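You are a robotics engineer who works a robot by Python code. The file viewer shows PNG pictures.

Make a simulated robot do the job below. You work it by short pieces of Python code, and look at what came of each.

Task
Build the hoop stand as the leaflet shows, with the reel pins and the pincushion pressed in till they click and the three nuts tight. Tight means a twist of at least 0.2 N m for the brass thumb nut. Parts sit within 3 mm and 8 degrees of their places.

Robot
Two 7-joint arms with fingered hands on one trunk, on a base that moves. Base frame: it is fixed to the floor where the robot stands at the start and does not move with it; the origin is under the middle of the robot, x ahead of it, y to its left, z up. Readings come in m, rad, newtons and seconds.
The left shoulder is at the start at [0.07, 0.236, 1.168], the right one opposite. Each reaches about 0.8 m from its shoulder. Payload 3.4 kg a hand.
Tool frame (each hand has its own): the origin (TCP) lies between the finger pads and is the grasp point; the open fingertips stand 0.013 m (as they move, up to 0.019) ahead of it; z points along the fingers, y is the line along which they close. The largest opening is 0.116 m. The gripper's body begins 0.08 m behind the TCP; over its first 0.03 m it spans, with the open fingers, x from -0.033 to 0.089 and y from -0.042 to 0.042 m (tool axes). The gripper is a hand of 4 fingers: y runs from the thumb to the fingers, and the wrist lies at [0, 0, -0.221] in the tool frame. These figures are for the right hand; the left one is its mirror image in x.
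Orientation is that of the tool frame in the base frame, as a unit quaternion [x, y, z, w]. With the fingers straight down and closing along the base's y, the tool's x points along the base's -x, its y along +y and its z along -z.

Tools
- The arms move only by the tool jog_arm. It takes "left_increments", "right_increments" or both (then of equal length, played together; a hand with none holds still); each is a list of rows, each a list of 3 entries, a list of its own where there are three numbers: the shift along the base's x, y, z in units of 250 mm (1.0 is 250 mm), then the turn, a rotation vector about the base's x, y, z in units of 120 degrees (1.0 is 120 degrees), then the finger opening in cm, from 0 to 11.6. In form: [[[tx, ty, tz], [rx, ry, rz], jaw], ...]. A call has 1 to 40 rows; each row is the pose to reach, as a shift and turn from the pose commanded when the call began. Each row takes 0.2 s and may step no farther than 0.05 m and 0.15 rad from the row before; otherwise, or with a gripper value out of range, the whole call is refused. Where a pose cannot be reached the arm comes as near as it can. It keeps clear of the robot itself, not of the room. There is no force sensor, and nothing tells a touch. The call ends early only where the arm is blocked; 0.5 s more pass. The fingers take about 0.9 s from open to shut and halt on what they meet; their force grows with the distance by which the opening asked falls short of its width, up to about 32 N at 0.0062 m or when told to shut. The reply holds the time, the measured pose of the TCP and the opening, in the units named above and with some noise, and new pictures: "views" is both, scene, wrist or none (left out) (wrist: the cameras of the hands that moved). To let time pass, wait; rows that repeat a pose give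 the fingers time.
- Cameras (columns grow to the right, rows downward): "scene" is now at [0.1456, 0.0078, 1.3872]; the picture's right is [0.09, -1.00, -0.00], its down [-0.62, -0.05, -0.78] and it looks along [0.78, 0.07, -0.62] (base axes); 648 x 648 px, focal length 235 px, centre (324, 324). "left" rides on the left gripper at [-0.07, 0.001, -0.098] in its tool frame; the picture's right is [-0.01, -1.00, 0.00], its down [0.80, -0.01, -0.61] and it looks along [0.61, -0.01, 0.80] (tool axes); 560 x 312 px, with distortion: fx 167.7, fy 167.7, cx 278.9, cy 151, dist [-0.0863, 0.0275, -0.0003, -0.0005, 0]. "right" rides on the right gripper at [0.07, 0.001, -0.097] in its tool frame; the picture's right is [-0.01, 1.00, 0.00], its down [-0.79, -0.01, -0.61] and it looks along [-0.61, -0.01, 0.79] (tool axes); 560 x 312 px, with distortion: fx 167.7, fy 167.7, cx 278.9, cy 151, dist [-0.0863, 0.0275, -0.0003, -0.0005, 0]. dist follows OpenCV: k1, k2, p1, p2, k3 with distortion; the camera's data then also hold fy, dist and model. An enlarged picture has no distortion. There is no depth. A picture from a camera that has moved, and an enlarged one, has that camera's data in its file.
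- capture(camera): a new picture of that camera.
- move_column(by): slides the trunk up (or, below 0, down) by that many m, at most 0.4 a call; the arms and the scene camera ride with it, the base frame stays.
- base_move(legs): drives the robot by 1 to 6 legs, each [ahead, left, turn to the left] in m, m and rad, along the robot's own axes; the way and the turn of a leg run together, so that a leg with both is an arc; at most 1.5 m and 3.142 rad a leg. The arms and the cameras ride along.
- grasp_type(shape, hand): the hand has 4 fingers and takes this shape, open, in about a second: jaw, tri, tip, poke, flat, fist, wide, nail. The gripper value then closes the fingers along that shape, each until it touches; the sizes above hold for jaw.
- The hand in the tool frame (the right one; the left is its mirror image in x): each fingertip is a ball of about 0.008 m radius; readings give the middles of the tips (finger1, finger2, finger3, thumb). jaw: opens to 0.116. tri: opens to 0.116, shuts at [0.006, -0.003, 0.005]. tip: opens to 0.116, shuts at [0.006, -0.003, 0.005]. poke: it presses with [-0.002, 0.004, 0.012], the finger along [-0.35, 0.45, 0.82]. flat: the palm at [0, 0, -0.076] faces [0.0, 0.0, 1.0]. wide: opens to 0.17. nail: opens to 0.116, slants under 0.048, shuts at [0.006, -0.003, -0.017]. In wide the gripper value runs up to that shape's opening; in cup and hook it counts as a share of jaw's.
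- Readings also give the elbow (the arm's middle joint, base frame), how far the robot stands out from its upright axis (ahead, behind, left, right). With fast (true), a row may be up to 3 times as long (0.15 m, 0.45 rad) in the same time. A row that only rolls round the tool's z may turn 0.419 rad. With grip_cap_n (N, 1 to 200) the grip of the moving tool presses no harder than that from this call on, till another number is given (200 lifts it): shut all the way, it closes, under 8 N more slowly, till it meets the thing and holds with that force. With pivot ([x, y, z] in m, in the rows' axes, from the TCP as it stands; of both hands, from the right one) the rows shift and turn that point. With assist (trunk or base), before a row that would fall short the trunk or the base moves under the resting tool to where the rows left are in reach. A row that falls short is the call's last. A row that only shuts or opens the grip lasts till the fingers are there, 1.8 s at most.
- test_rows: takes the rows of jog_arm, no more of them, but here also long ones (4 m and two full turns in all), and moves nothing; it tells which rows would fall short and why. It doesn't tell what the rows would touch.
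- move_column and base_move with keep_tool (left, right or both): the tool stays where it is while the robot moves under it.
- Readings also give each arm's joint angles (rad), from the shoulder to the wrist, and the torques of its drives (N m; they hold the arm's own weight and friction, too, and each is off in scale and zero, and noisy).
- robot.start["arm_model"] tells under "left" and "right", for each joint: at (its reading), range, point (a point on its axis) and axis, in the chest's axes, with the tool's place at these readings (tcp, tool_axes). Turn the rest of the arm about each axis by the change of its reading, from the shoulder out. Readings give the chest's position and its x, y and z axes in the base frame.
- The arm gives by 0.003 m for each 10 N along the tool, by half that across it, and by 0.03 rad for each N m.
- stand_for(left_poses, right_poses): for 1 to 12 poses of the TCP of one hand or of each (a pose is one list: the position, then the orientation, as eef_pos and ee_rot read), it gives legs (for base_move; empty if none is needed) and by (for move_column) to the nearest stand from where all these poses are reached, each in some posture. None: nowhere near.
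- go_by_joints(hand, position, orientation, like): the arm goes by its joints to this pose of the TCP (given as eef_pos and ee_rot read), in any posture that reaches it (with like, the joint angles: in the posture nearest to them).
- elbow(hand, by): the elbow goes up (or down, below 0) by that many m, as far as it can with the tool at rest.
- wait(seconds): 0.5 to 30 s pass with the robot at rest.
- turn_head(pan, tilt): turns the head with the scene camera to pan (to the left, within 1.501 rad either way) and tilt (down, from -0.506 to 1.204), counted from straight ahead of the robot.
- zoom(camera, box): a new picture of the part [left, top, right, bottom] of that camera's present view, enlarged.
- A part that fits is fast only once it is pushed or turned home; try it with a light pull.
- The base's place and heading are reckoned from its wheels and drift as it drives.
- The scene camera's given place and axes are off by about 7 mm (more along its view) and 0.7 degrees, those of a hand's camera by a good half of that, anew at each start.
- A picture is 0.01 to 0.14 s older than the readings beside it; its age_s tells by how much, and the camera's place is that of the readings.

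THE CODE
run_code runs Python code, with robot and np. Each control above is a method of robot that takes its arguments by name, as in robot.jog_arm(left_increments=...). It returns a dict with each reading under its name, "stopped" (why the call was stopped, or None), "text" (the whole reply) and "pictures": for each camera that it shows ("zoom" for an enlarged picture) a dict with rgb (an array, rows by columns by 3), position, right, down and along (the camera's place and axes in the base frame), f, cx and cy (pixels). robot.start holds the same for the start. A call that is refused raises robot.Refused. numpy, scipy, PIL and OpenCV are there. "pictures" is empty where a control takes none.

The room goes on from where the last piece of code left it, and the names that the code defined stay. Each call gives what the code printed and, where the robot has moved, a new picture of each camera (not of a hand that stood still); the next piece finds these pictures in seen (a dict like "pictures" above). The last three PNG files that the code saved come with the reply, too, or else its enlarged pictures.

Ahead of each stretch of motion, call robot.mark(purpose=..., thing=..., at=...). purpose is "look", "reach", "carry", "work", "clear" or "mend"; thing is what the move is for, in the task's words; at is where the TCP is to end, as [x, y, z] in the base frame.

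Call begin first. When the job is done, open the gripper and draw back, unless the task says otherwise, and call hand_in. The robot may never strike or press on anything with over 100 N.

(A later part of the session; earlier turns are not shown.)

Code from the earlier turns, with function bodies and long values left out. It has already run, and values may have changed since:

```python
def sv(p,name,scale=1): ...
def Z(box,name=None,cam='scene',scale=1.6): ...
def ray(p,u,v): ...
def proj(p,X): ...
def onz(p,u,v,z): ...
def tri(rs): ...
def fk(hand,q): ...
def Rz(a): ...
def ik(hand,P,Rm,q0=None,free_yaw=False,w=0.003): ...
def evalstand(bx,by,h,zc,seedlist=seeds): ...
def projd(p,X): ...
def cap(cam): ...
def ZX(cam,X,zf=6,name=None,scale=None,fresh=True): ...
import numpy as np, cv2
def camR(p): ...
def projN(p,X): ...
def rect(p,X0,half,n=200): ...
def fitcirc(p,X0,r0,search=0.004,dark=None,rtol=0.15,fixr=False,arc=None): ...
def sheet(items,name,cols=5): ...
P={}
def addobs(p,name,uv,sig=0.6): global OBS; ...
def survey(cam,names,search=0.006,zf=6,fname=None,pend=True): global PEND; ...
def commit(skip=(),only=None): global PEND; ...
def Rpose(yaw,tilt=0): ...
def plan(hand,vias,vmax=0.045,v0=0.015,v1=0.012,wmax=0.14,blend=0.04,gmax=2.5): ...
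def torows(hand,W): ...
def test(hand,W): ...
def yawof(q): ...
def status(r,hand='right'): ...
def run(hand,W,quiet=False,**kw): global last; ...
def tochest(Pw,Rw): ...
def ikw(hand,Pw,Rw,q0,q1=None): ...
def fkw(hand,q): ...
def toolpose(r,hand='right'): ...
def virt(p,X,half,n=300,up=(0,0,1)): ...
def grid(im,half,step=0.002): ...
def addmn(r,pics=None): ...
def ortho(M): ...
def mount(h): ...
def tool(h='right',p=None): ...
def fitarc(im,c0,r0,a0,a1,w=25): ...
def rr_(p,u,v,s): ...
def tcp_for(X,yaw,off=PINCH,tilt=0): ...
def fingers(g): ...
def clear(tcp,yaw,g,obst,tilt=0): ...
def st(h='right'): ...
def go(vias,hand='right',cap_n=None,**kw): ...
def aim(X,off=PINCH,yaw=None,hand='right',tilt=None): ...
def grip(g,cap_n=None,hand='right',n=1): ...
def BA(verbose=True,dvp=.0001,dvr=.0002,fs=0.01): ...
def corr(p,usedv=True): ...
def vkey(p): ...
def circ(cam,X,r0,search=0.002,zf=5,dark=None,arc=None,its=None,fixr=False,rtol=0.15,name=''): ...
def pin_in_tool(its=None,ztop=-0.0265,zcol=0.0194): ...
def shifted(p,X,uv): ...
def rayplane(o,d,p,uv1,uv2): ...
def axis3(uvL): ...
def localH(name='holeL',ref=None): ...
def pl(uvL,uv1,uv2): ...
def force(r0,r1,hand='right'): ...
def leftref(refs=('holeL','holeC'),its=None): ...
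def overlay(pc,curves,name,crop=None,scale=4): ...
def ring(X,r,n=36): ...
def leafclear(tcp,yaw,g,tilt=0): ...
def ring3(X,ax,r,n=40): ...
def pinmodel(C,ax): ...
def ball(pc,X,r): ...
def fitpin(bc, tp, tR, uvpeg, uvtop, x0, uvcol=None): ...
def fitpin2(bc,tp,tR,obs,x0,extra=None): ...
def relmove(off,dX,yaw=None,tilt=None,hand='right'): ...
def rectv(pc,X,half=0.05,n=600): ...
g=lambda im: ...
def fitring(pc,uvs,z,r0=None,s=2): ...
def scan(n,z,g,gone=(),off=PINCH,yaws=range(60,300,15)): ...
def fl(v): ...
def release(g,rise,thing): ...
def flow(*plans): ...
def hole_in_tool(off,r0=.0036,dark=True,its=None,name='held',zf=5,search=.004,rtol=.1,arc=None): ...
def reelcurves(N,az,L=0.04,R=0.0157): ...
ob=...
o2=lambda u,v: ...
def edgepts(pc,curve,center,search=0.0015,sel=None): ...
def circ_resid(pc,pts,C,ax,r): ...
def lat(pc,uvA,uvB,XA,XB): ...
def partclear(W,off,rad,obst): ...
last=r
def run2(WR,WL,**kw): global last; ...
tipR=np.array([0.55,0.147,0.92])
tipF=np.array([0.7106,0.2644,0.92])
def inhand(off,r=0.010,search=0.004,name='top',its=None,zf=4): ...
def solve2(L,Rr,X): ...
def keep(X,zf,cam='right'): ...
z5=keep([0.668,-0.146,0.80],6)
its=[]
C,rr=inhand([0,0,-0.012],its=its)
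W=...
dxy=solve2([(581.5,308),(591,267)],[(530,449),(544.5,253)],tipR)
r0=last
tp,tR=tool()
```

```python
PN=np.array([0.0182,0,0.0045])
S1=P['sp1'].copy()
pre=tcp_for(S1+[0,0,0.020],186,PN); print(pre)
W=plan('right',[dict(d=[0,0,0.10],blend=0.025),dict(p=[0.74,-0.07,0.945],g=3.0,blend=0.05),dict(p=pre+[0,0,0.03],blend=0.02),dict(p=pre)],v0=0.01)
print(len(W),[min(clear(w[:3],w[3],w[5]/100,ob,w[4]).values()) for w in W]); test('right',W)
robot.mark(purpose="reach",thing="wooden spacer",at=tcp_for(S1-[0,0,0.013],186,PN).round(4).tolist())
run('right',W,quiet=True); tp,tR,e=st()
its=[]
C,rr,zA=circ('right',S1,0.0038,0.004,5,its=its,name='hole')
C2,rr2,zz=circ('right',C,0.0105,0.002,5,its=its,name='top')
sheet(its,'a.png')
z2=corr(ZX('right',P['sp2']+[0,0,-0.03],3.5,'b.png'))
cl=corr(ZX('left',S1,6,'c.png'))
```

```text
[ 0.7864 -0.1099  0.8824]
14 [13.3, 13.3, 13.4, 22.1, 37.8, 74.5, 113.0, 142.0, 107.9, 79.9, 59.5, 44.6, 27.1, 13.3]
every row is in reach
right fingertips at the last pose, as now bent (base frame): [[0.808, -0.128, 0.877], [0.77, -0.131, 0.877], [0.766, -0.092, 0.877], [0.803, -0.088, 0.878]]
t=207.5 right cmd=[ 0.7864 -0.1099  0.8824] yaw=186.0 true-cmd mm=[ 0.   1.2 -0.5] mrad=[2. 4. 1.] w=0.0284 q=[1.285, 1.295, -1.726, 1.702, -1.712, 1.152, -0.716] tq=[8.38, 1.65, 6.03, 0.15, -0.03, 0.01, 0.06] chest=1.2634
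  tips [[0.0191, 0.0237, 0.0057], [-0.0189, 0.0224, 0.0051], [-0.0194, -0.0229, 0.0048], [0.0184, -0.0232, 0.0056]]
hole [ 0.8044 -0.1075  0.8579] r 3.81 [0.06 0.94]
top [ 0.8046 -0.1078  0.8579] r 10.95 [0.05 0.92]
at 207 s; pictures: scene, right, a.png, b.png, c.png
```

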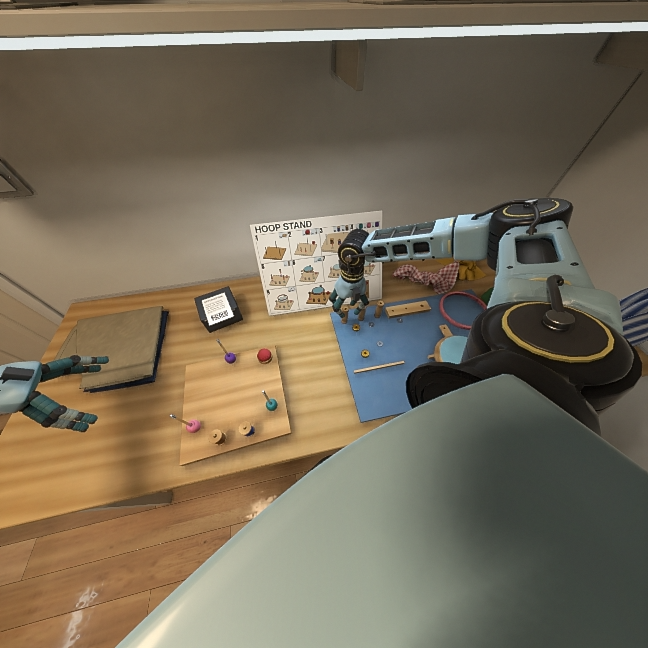

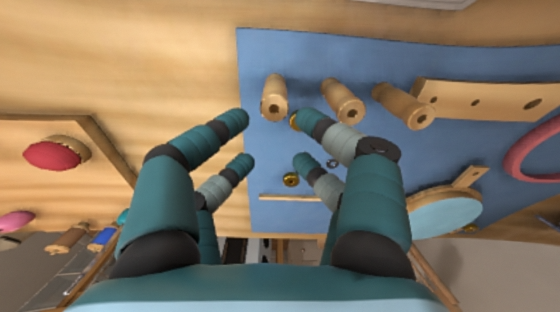

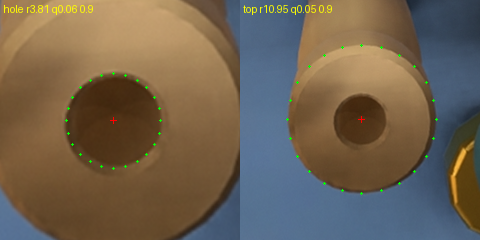

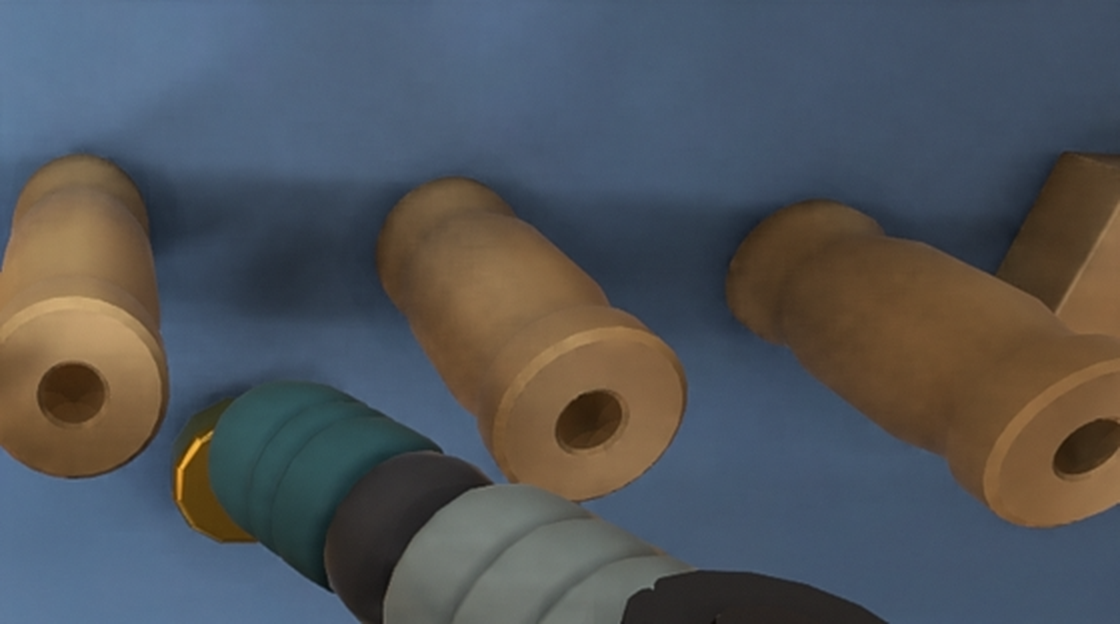

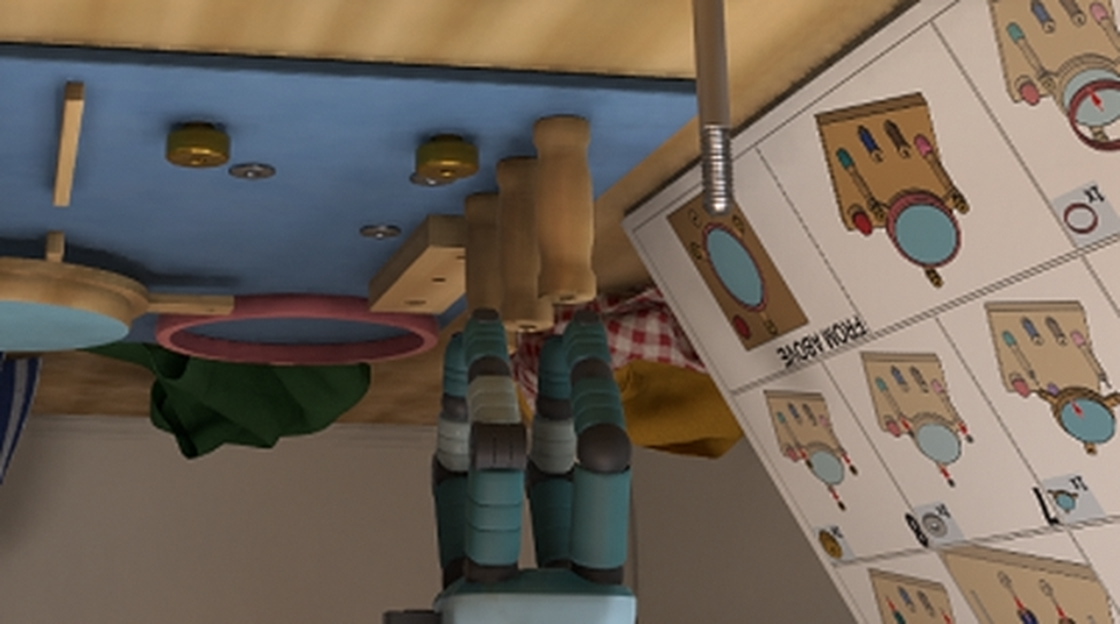

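```python
S1=np.array([0.8045,-0.1077,0.858])
Tg=tcp_for(S1-[0,0,0.011],186,PN)-0.5*e; print(Tg)
go([dict(p=Tg,g=2.8)],v0=0.010,v1=0.005)
tp,tR=tool()
its=[]
C,rr,zB=circ('right',S1,0.0038,0.003,5,its=its,name='hole'); print(tR.T@(C-tp)*1000)
C2,rr2,zz=circ('right',C,0.011,0.002,4,its=its,name='top'); print(tR.T@(C2-tp)*1000)
sheet(its,'a.png')
zr=corr(ZX('right',S1+[0,0,-0.015],3,'b.png'))
cl=corr(ZX('left',S1,6,'c.png'))
```

```text
[ 0.7864 -0.1102  0.8517]
t=208.5 right cmd=[ 0.7864 -0.1102  0.8517] yaw=186.0 true-cmd mm=[ 0.6  0.9 -0.3] mrad=[-0.  1.  2.] w=0.0284 q=[1.229, 1.25, -1.745, 1.639, -1.726, 1.08, -0.723] tq=[7.85, 2.08, 5.67, 0.27, -0.06, -0.08, 0.02] chest=1.2634
  tips [[0.0191, 0.0237, 0.0057], [-0.0189, 0.0224, 0.0051], [-0.0194, -0.0229, 0.0048], [0.0184, -0.0232, 0.0056]]
hole [ 0.8054 -0.1069  0.858 ] r 3.74 [0.05 0.93]
[18.5179 -0.4387 -6.5907]
top [ 0.8056 -0.1072  0.858 ] r 10.88 [0.04 0.89]
[18.7121 -0.1304 -6.5909]
at 209 s; pictures: scene, right, a.png, b.png, c.png
```

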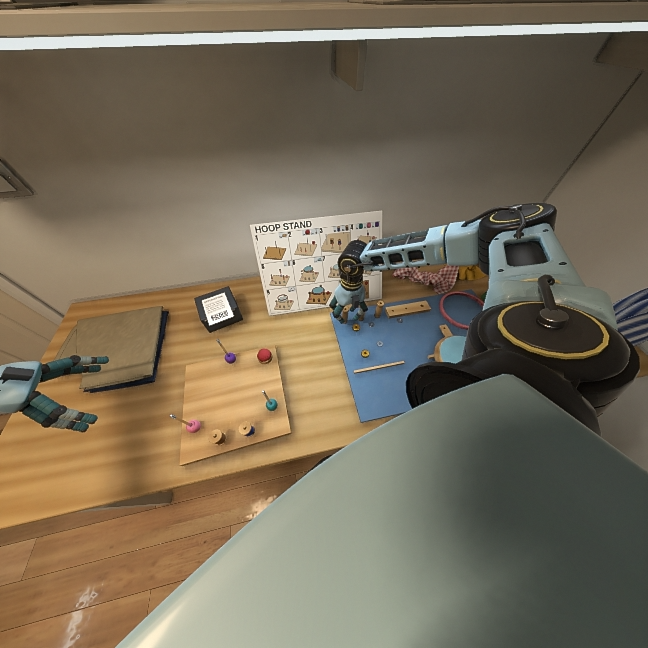

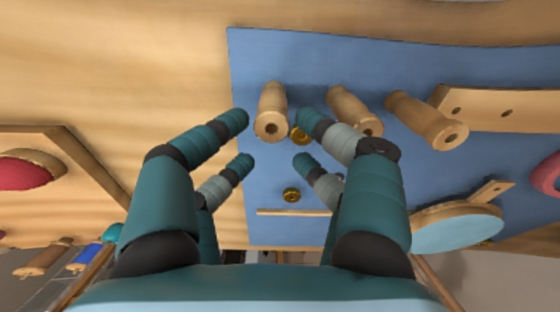

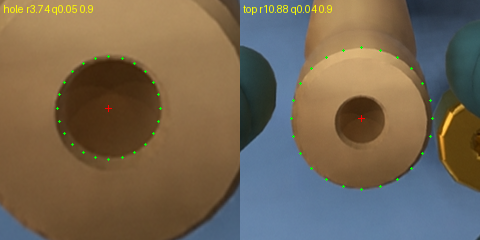

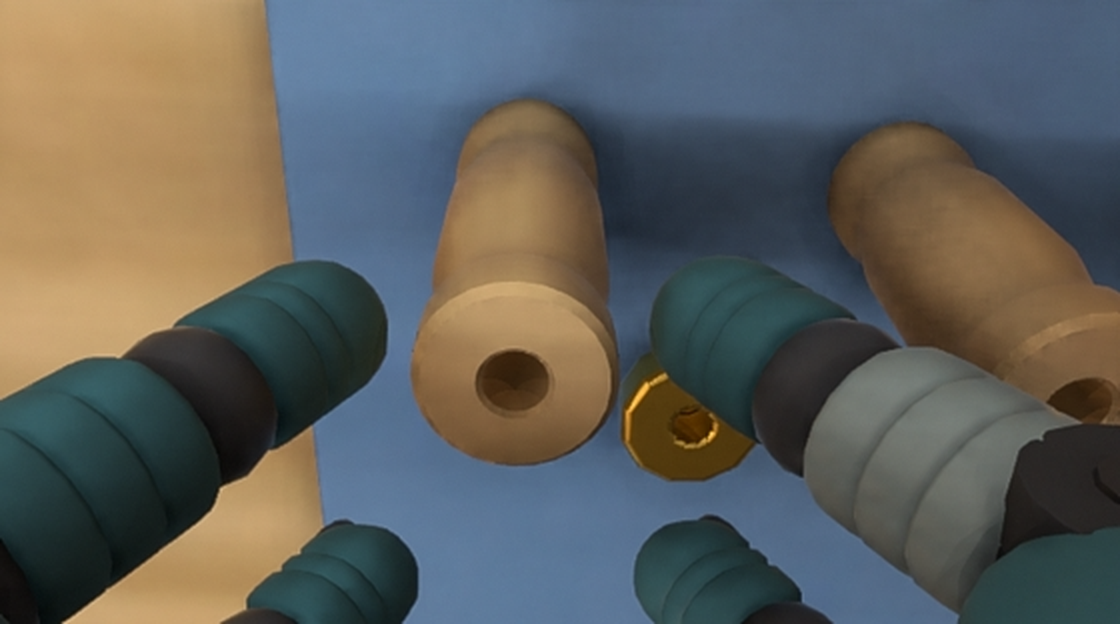

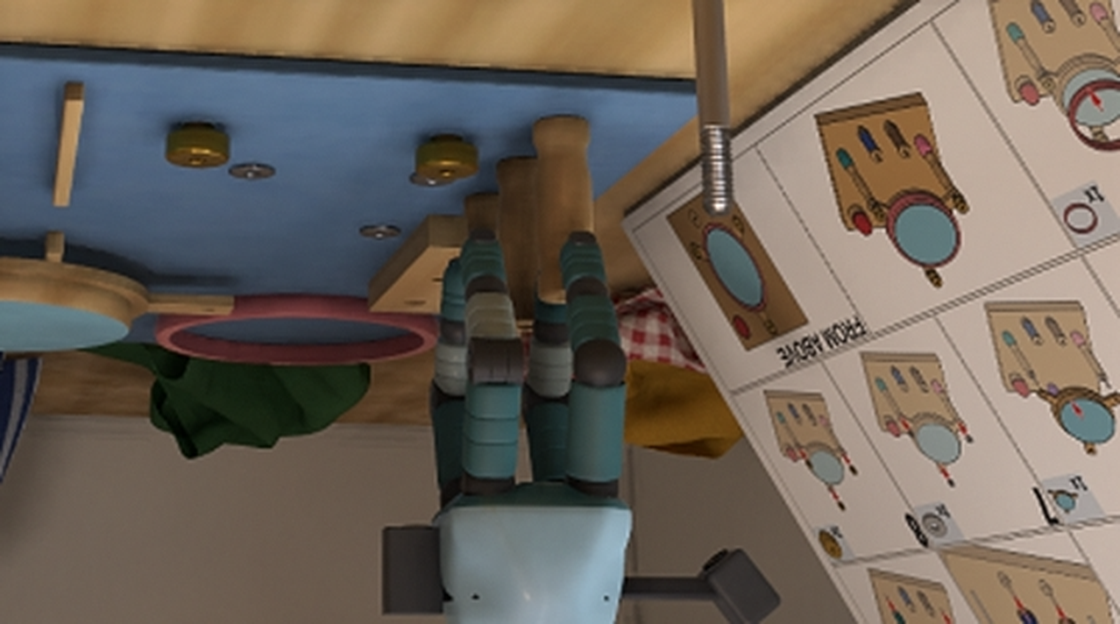

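```python
bl=[tp+tR@np.array([0.019,s*0.0228,0.005]) for s in (1,-1)]
Sx=C2.copy()
overlay(zr,[ball(zr,b,0.008) for b in bl]+[ring3(Sx,[0,0,1],0.011,40),ring3(Sx-[0,0,0.066],[0,0,1],0.011,40),ring3(Sx-[0,0,0.011],[0,0,1],0.009,40)],'a.png',140,4)
bl4=[tp+tR@np.array([x,s*0.0228,0.005]) for s in (1,-1) for x in (0.019,-0.019)]
overlay(cl,[ball(cl,b,0.008) for b in bl4]+[ring3(Sx,[0,0,1],0.011,30),ring3(Sx-[0,0,0.066],[0,0,1],0.011,30),ring3(Sx-[0,0,0.035],[0,0,1],0.011,30)],'b.png',70,7)
```

```text
at 209 s; pictures: a.png, b.png
```

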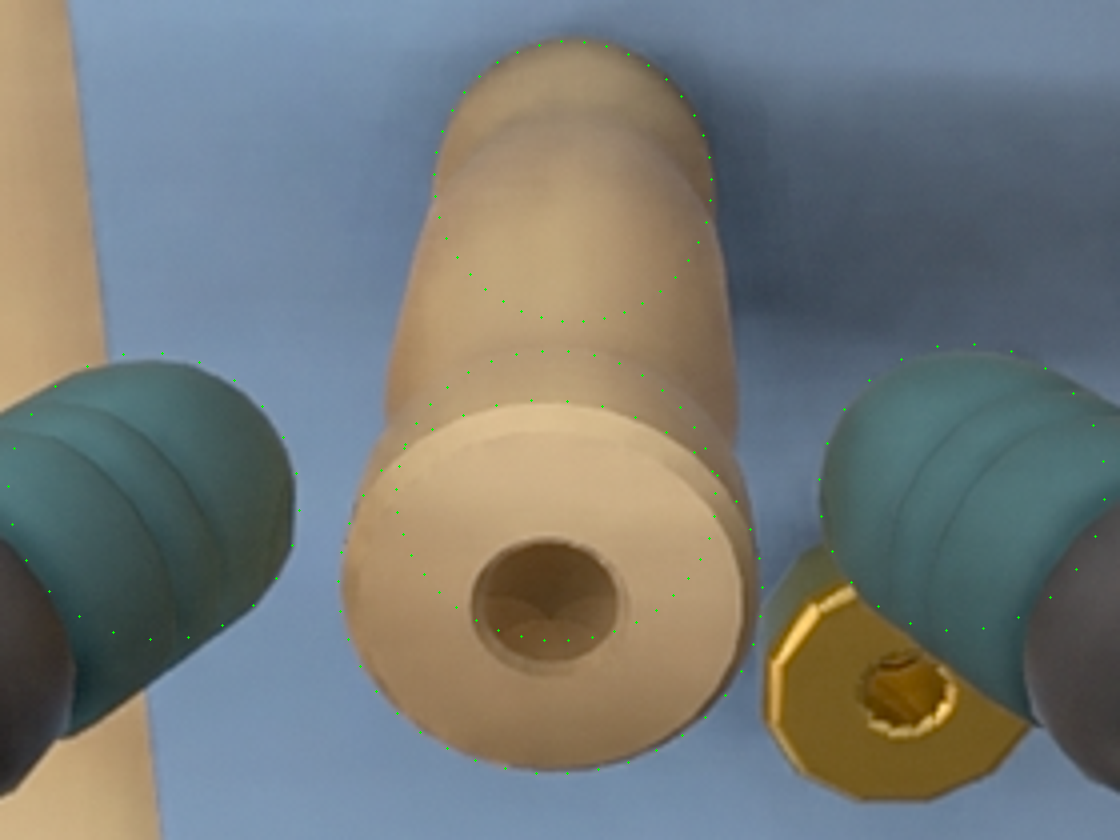

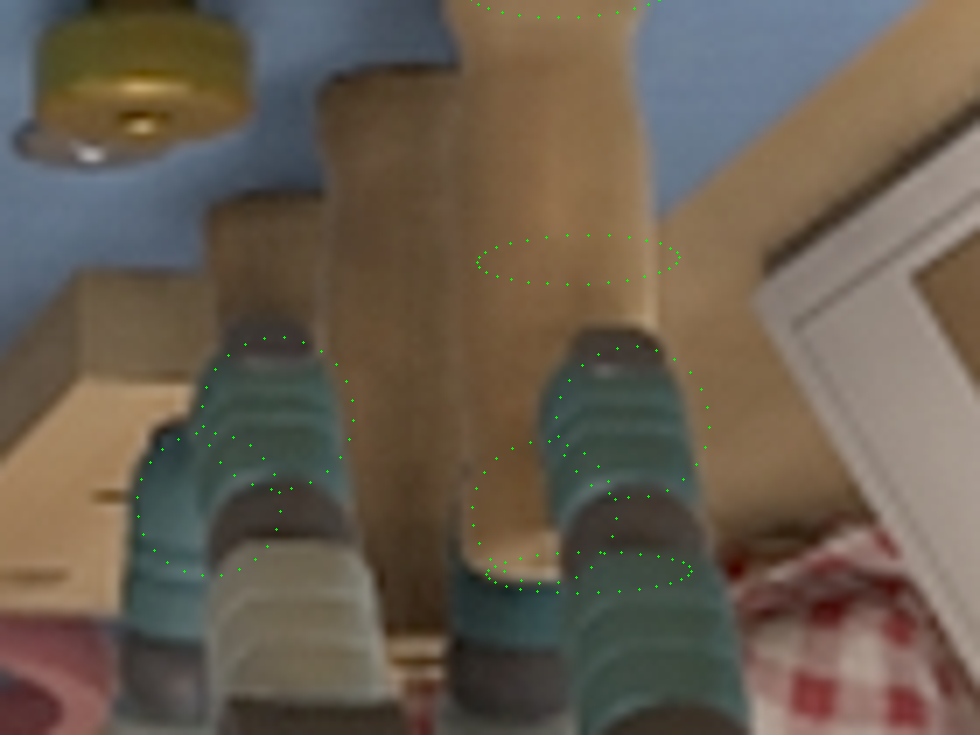

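```python
def sp_top(off=(0.0186,0,-0.0066),name='top',its=None):
    tp,tR=tool(); X=tp+tR@np.array(off)
    zz=corr(ZX('right',X,4)); C,rr,q,im=fitcirc(zz,X,0.0109,0.004,None,rtol=0.12)
    t_,R_=mount('right'); Rt=ortho(camR(zz))
    if its is not None: its.append((f'{name} r{rr*1000:.2f}',im))
    uv=projN(zz,C); d=np.array([(uv[0]-zz['cx'])/zz['f'],(uv[1]-zz['cy'])/zz['f'],1])
    print(name,'t',last['time_s'],'in tool',(tR.T@(C-tp)*1000).round(2),'r',round(rr*1000,2),np.round(q,2)); return C
its=[]
sp_top(its=its)
grip(1.0,cap_n=1.5); sp_top(its=its)
robot.mark(purpose="carry",thing="wooden spacer",at=tcp_for([0.7106,0.2644,0.885],186,PN).round(4).tolist())
go([dict(d=[0,0,0.010])],vmax=0.004,v0=0.004,v1=0.004); sp_top(its=its)
sheet(its,'a.png')
zr=corr(ZX('right',S1+[0,0,-0.005],3,'b.png'))
cl=corr(ZX('left',S1,6,'c.png'))
```

```text
top t 208.5 in tool [18.72 -0.12 -6.6 ] r 10.88 [0.04 0.89]
t=209.6 right cmd=[ 0.7864 -0.1102  0.8517] yaw=186.0 true-cmd mm=[ 0.7  1.  -0.5] mrad=[0. 0. 1.] w=0.0182 q=[1.227, 1.25, -1.745, 1.639, -1.726, 1.079, -0.721] tq=[7.99, 2.06, 5.99, 0.24, 0.06, 0.01, 0.04] chest=1.2634
  tips [[0.0192, 0.0174, 0.005], [-0.0191, 0.015, 0.004], [-0.0182, -0.015, 0.0039], [0.0189, -0.0165, 0.0055]]
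top t 209.6 in tool [18.29  0.65 -6.6 ] r 10.94 [0.05 0.99]
t=210.5 right cmd=[ 0.7864 -0.1102  0.8617] yaw=186.0 true-cmd mm=[-0.2  0.9 -1. ] mrad=[1. 2. 0.] w=0.0188 q=[1.241, 1.264, -1.735, 1.658, -1.724, 1.101, -0.719] tq=[8.61, 2.68, 6.09, 0.58, 0.08, 0.02, 0.02] chest=1.2634
  tips [[0.0192, 0.0174, 0.005], [-0.0191, 0.015, 0.004], [-0.0182, -0.015, 0.0039], [0.0184, -0.0169, 0.0045]]
top t 210.5 in tool [18.24  0.51 -6.6 ] r 10.97 [0.04 0.97]
at 211 s; pictures: scene, right, a.png, b.png, c.png
```

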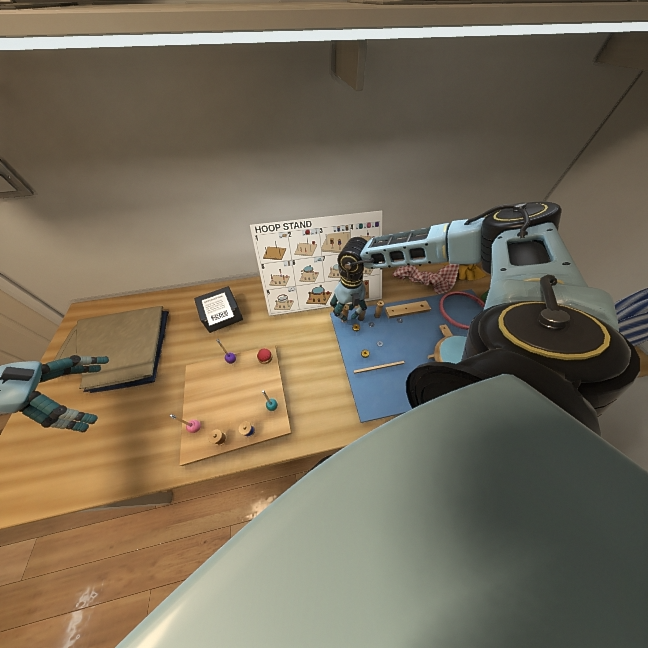

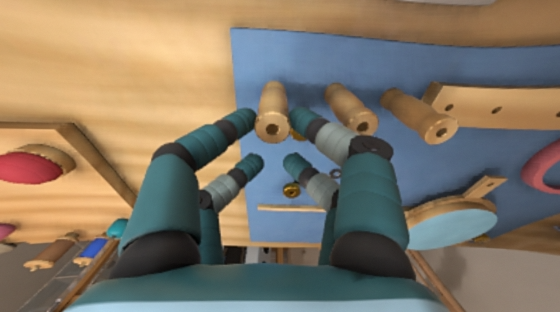

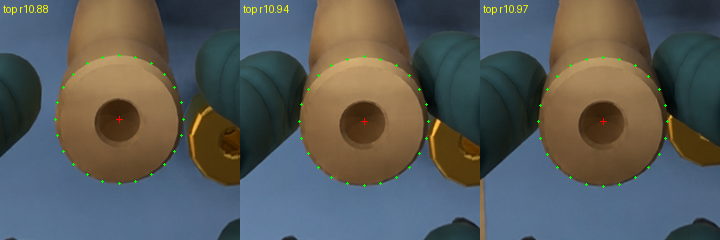

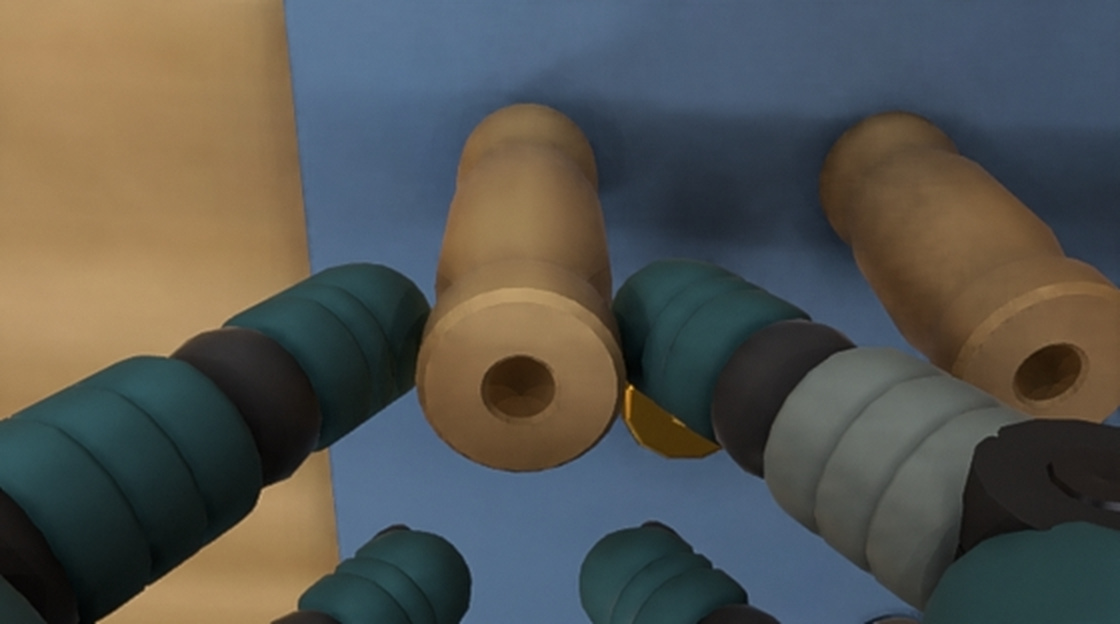

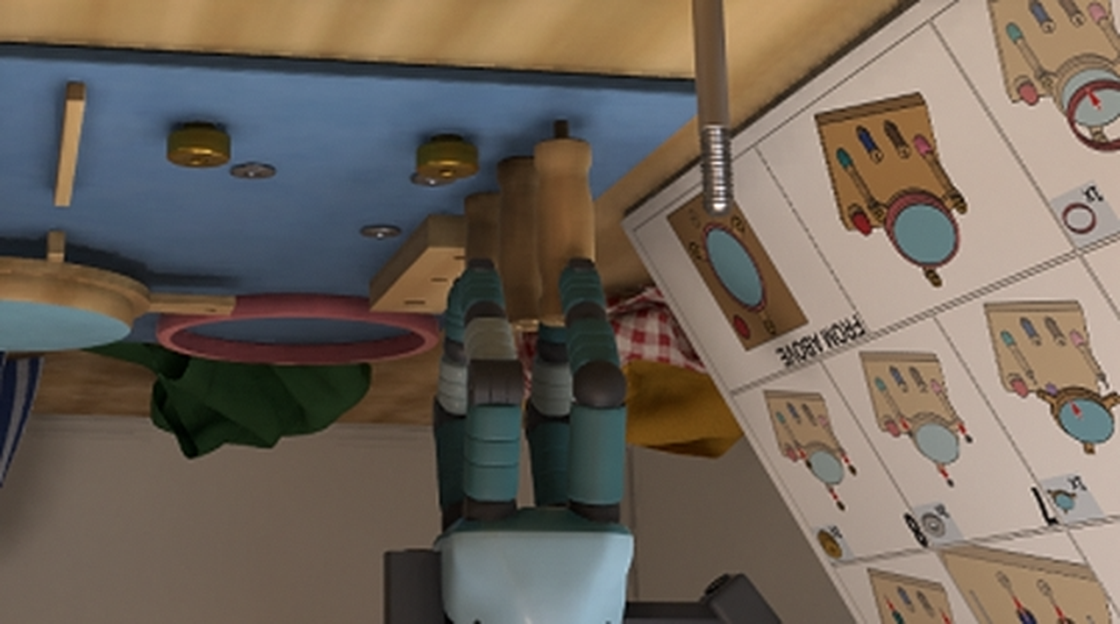

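```python
go([dict(d=[0,0,0.042])],vmax=0.012,v0=0.006,v1=0.008); sp_top(its=its)
zr=corr(ZX('right',S1+[0,0,0.02],3,'b.png'))
cl=corr(ZX('left',S1,6,'c.png'))
```

```text
t=211.9 right cmd=[ 0.7864 -0.1102  0.9037] yaw=186.0 true-cmd mm=[-0.4 -0.4 -0.4] mrad=[3. 3. 3.] w=0.0188 q=[1.3, 1.33, -1.684, 1.742, -1.703, 1.21, -0.719] tq=[8.36, 1.94, 6.65, 0.34, 0.05, 0.05, 0.03] chest=1.2634
  tips [[0.0192, 0.0174, 0.005], [-0.0191, 0.015, 0.004], [-0.0182, -0.015, 0.0039], [0.0184, -0.0169, 0.0045]]
top t 211.9 in tool [18.21  0.58 -6.6 ] r 10.95 [0.03 0.94]
at 212 s; pictures: scene, right, b.png, c.png
```

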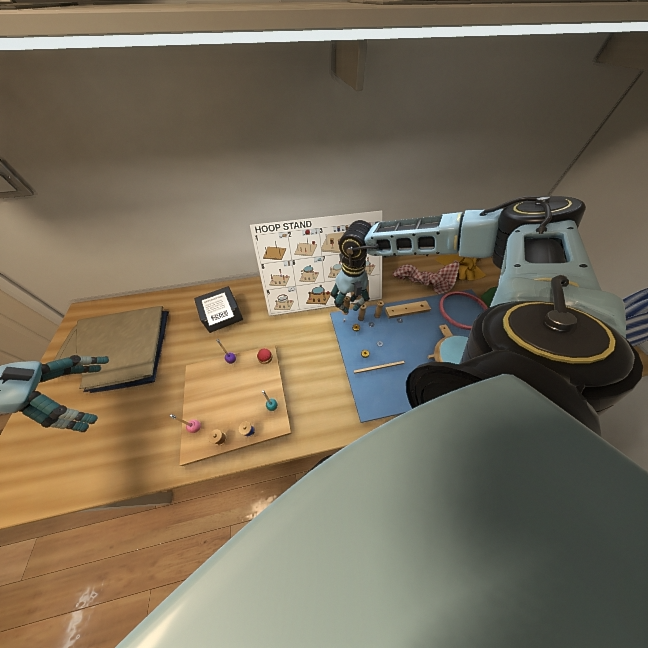

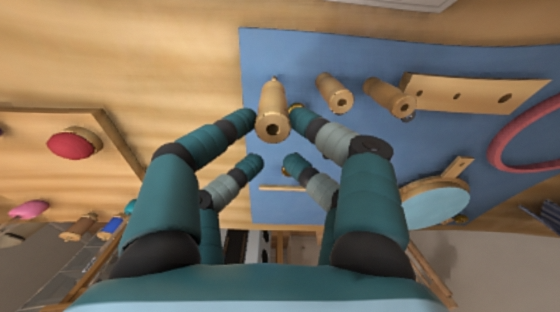

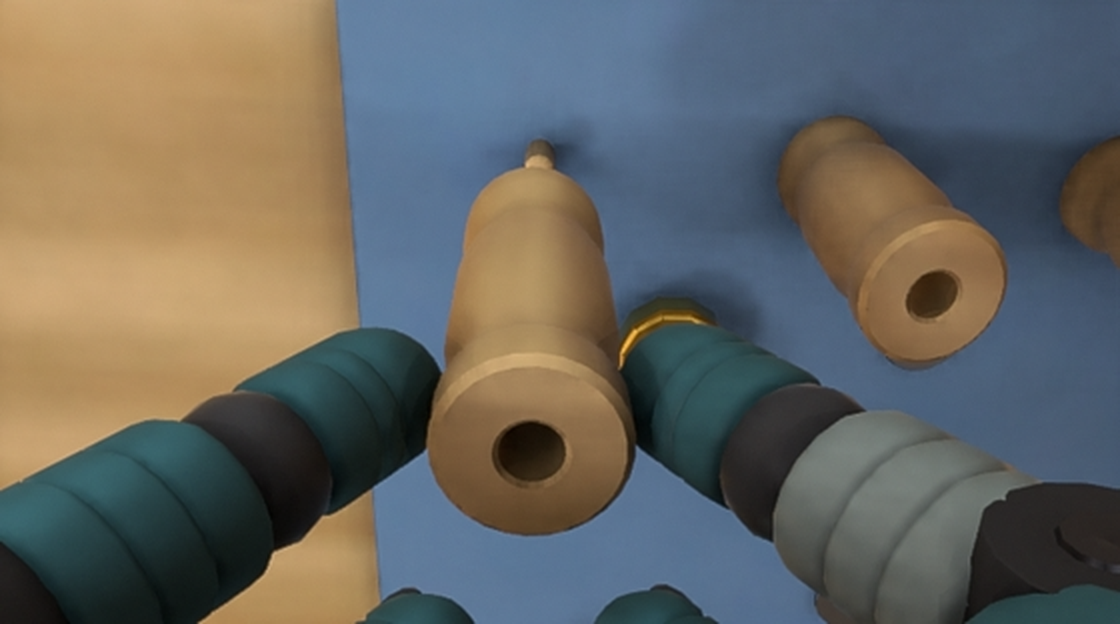

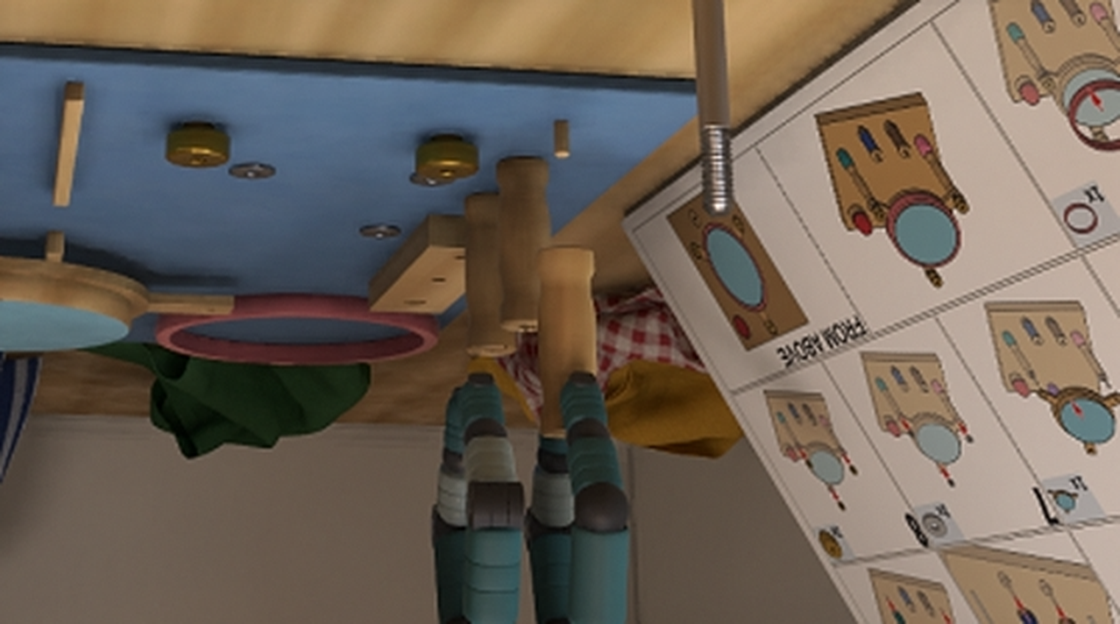

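```python
SB=np.array([0.0182,0.0005,0.0624])
def carry_sp(tip,via):
    T=tcp_for(tip+[0,0,0.008],186,SB)
    W=plan('right',via+[dict(p=T+[0.002,-0.012,0.018],blend=0.012),dict(p=T)],vmax=0.04,v0=0.01,v1=0.006)
    print(len(W),[min(clear(w[:3],w[3],w[5]/100,ob,w[4]).values()) for w in W],partclear(W,SB,0.011,ob)); test('right',W)
    return W
del ob['sp1']
W=carry_sp(tipF,[dict(p=[0.74,0.06,0.96],blend=0.06),dict(p=[0.70,0.20,1.01],blend=0.03)])
run('right',W,quiet=True); tp,tR,e=st(); sp_top()
zr=corr(ZX('right',tipF+[0,0,0.02],3.5,'a.png'))
cl=corr(ZX('left',tipF+[0,0,0.02],6,'b.png'))
```

```text
14 [56.6, 77.7, 108.2, 145.0, 144.4, 130.8, 127.1, 126.5, 103.2, 87.8, 78.4, 73.7, 64.1, 57.1] [49, 71, 101, 138, 131, 105, 89, 87, 90, 60, 37, 25, 16, 8]
every row is in reach
right fingertips at the last pose, as now bent (base frame): [[0.713, 0.247, 0.985], [0.675, 0.246, 0.986], [0.672, 0.276, 0.986], [0.71, 0.282, 0.986]]
t=216.1 right cmd=[0.6924 0.263  0.9904] yaw=186.0 true-cmd mm=[ 0.8  1.2 -0.3] mrad=[-1.  2.  1.] w=0.0189 q=[1.487, 0.225, -1.604, 1.223, -1.632, 1.491, -0.157] tq=[13.45, -0.16, 6.23, 0.41, 0.06, 0.04, -0.04] chest=1.2614
  tips [[0.0192, 0.0174, 0.005], [-0.0191, 0.015, 0.004], [-0.0182, -0.015, 0.0039], [0.0184, -0.0169, 0.0045]]
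top t 216.1 in tool [18.29  0.53 -6.6 ] r 10.9 [0.05 0.86]
at 216 s; pictures: scene, right, a.png, b.png
```

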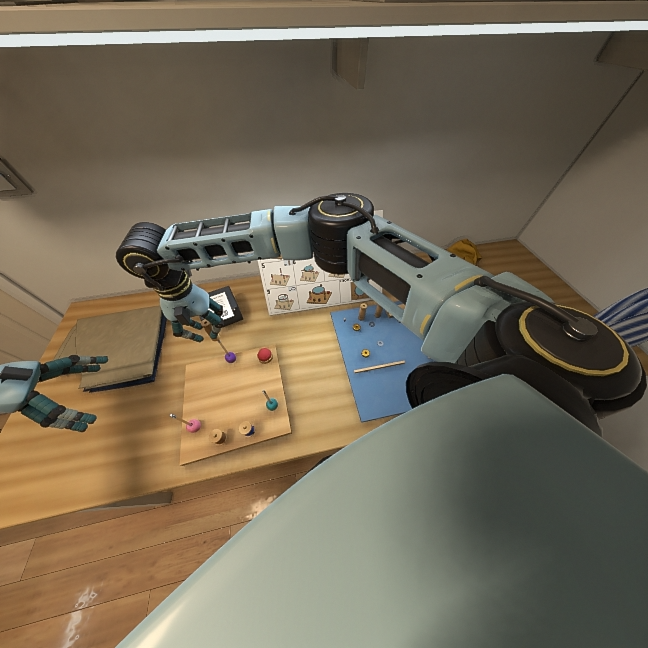

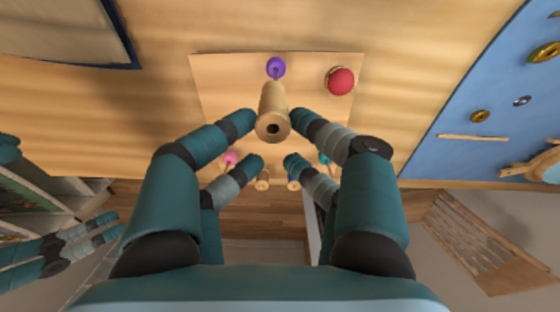

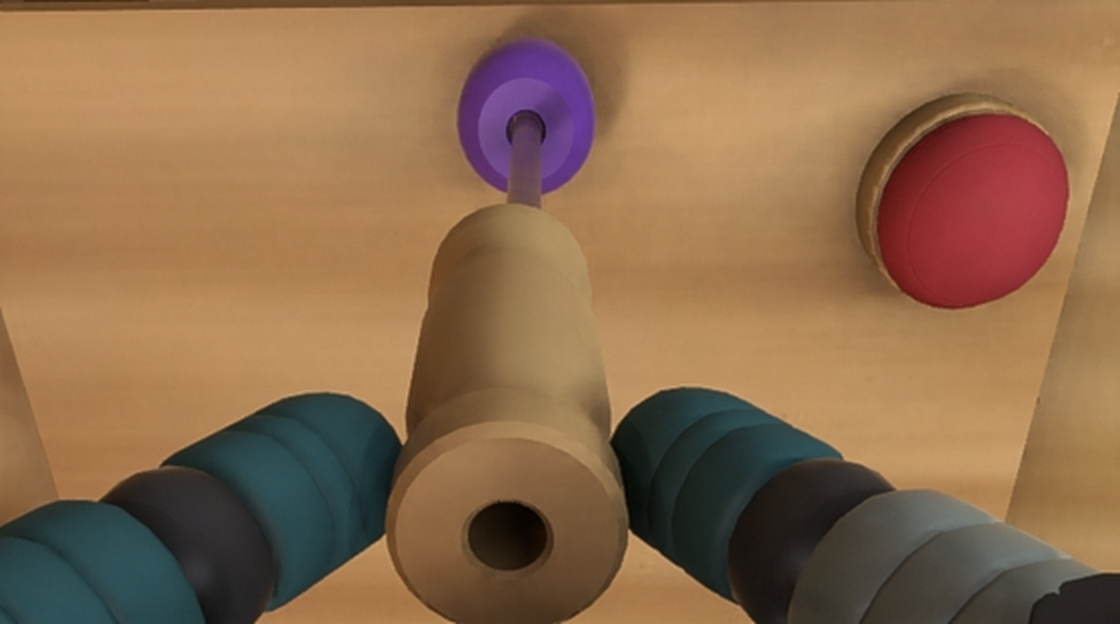

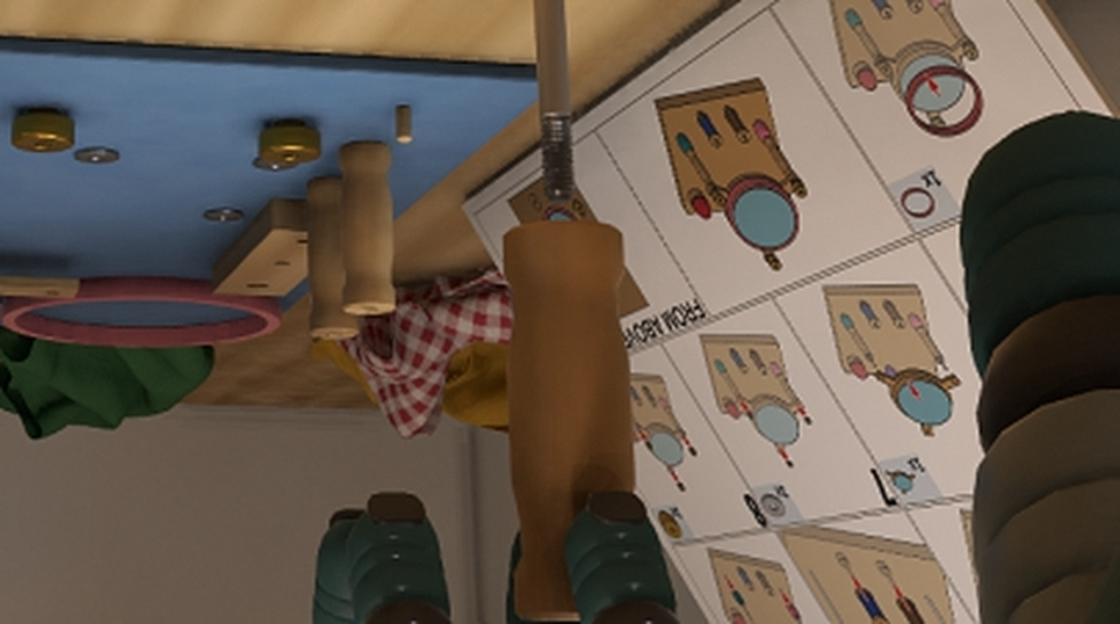

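```python
dxy=solve2([(563.5,245),(560,194)],[(510,283),(524.5,205)],tipF)
r0=last
go([dict(d=[*(dxy*0.85),-0.004],blend=0.002),dict(d=[0,0,-0.016])],vmax=0.005,v0=0.004,v1=0.004)
print(force(r0,last)); sp_top()
zr=corr(ZX('right',tipF+[0,0,0.0],3.5,'a.png'))
cl=corr(ZX('left',tipF+[0,0,0.0],6,'b.png'))
```

```text
left 0.09 right -1.75 move [ 0.63 -1.71] z 0.9294 0.9196
t=217.6 right cmd=[0.693  0.2615 0.9704] yaw=186.0 true-cmd mm=[ 0.3  1.1 -0.3] mrad=[1. 3. 2.] w=0.0189 q=[1.456, 0.222, -1.621, 1.21, -1.649, 1.457, -0.164] tq=[12.94, -0.98, 6.0, 0.66, -0.07, -0.11, 0.06] chest=1.2614
  tips [[0.0192, 0.0174, 0.005], [-0.0191, 0.015, 0.004], [-0.0182, -0.015, 0.0039], [0.0184, -0.0169, 0.0045]]
[ 0.2  0.9 -1.4]
top t 217.6 in tool [18.3   0.53 -6.6 ] r 10.89 [0.05 0.85]
at 218 s; pictures: scene, right, a.png, b.png
```

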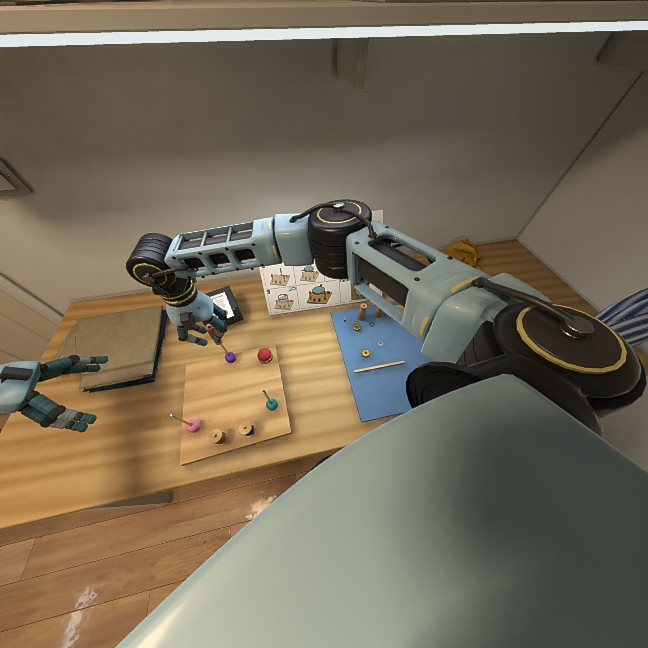

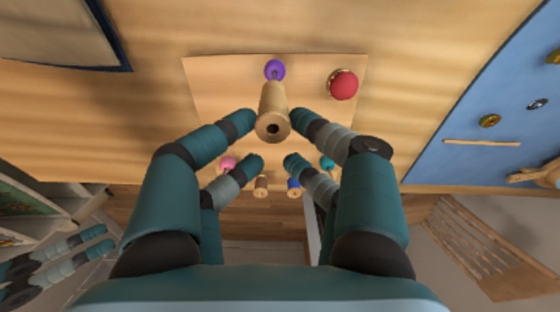

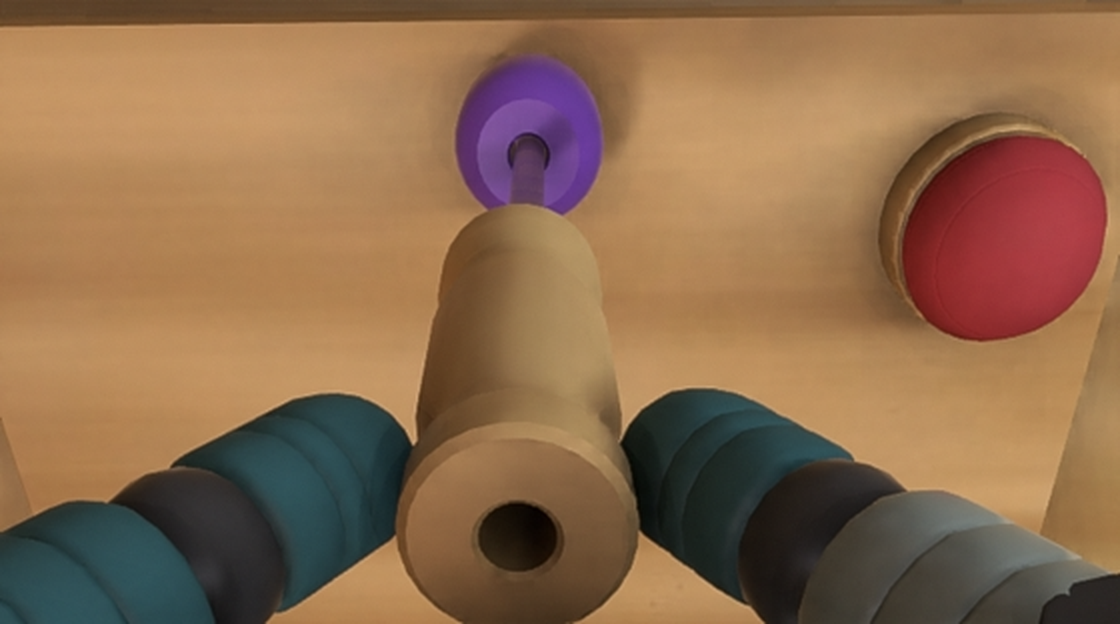

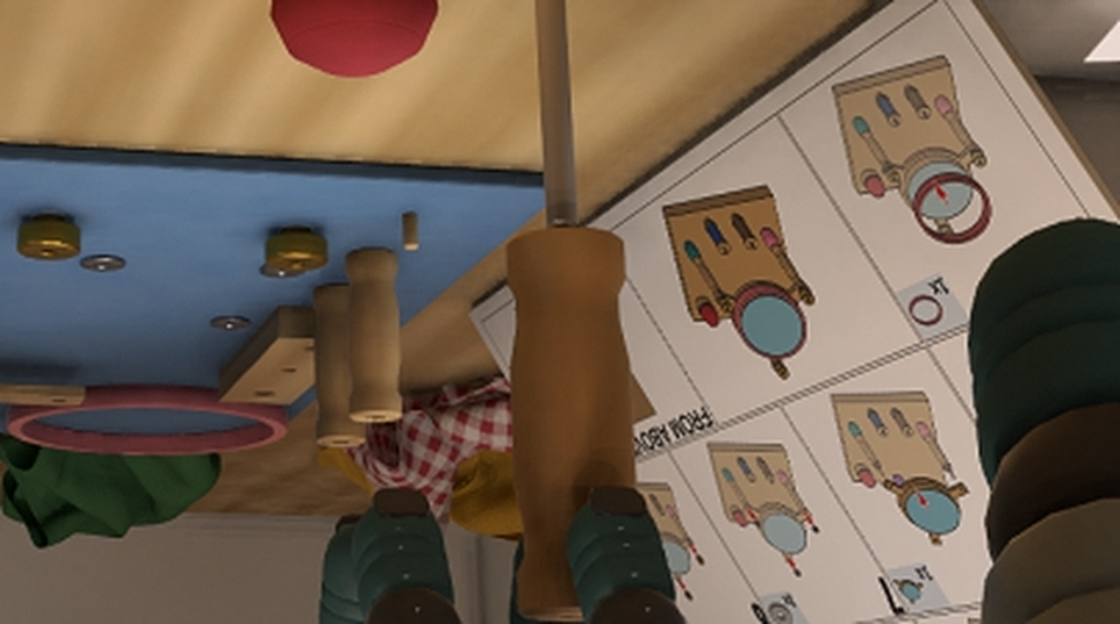

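```python
go([dict(d=[0.0008,-0.0003,-0.03],blend=0.01),dict(d=[0,0,-0.0495])],vmax=0.014,v0=0.007,v1=0.005)
print(force(r0,last))
robot.mark(purpose="clear",thing="wooden spacer",at=[0.694,0.261,0.95])
grip(3.0)
cl=corr(ZX('left',tipF+[0,0,-0.05],4,'b.png'))
S2=P['sp2'].copy()
pre=tcp_for(S2+[0,0,0.018],186,PN); print(pre)
W=plan('right',[dict(d=[0,0,0.07],blend=0.02),dict(p=[0.76,-0.10,0.945],g=2.8,blend=0.05),dict(p=pre+[0,0,0.03],blend=0.02),dict(p=pre)],v0=0.01)
print(len(W),[min(clear(w[:3],w[3],w[5]/100,ob,w[4]).values()) for w in W]); test('right',W)
robot.mark(purpose="reach",thing="wooden spacer",at=tcp_for(S2-[0,0,0.011],186,PN).round(4).tolist())
run('right',W,quiet=True); tp,tR,e=st()
its=[]
C,rr,zA=circ('right',S2,0.0038,0.004,5,its=its,name='hole')
C2,rr2,zz=circ('right',C,0.0109,0.002,5,its=its,name='top')
sheet(its,'a.png')
```

```text
t=219.4 right cmd=[0.6938 0.2612 0.8909] yaw=186.0 true-cmd mm=[ 0.1 -0.3  0. ] mrad=[2. 2. 1.] w=0.0191 q=[1.326, 0.168, -1.684, 1.082, -1.717, 1.321, -0.213] tq=[12.48, -0.75, 4.73, 0.36, -0.09, 0.07, 0.01] chest=1.2614
  tips [[0.019, 0.0172, 0.0039], [-0.0191, 0.015, 0.004], [-0.0182, -0.015, 0.0039], [0.0183, -0.0171, 0.0056]]
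[ 0.3 -0.  -3.2]
t=220.5 right cmd=[0.6938 0.2612 0.8909] yaw=186.0 true-cmd mm=[ 1.4 -1.  -0.6] mrad=[0. 2. 0.] w=0.0289 q=[1.326, 0.169, -1.684, 1.084, -1.717, 1.319, -0.213] tq=[13.3, -1.23, 5.36, 0.39, 0.0, -0.03, 0.04] chest=1.2614
  tips [[0.0191, 0.0225, 0.0049], [-0.0186, 0.022, 0.0037], [-0.0197, -0.0221, 0.0052], [0.0196, -0.0232, 0.0053]]
[ 0.7888 -0.1698  0.8804]
15 [9.7, 10.5, 26.1, 37.1, 73.4, 104.6, 111.9, 133.6, 145.5, 109.9, 78.8, 56.5, 43.0, 25.5, 11.1]
every row is in reach
right fingertips at the last pose, as now bent (base frame): [[0.81, -0.191, 0.875], [0.772, -0.194, 0.876], [0.768, -0.15, 0.875], [0.805, -0.145, 0.875]]
t=224.2 right cmd=[ 0.7888 -0.1698  0.8804] yaw=186.0 true-cmd mm=[ 0.4 -1.5 -0.5] mrad=[3. 3. 1.] w=0.0281 q=[1.234, 1.431, -1.703, 1.688, -1.677, 1.114, -0.874] tq=[6.45, 2.5, 5.55, 0.02, -0.08, -0.08, 0.06] chest=1.2653
  tips [[0.0191, 0.0225, 0.0049], [-0.0192, 0.0221, 0.005], [-0.0197, -0.0221, 0.0052], [0.0197, -0.0223, 0.0056]]
hole [ 0.8079 -0.1676  0.8579] r 3.8 [0.06 0.96]
top [ 0.808  -0.1679  0.8579] r 10.86 [0.05 0.92]
at 224 s; pictures: scene, right, b.png, a.png
```

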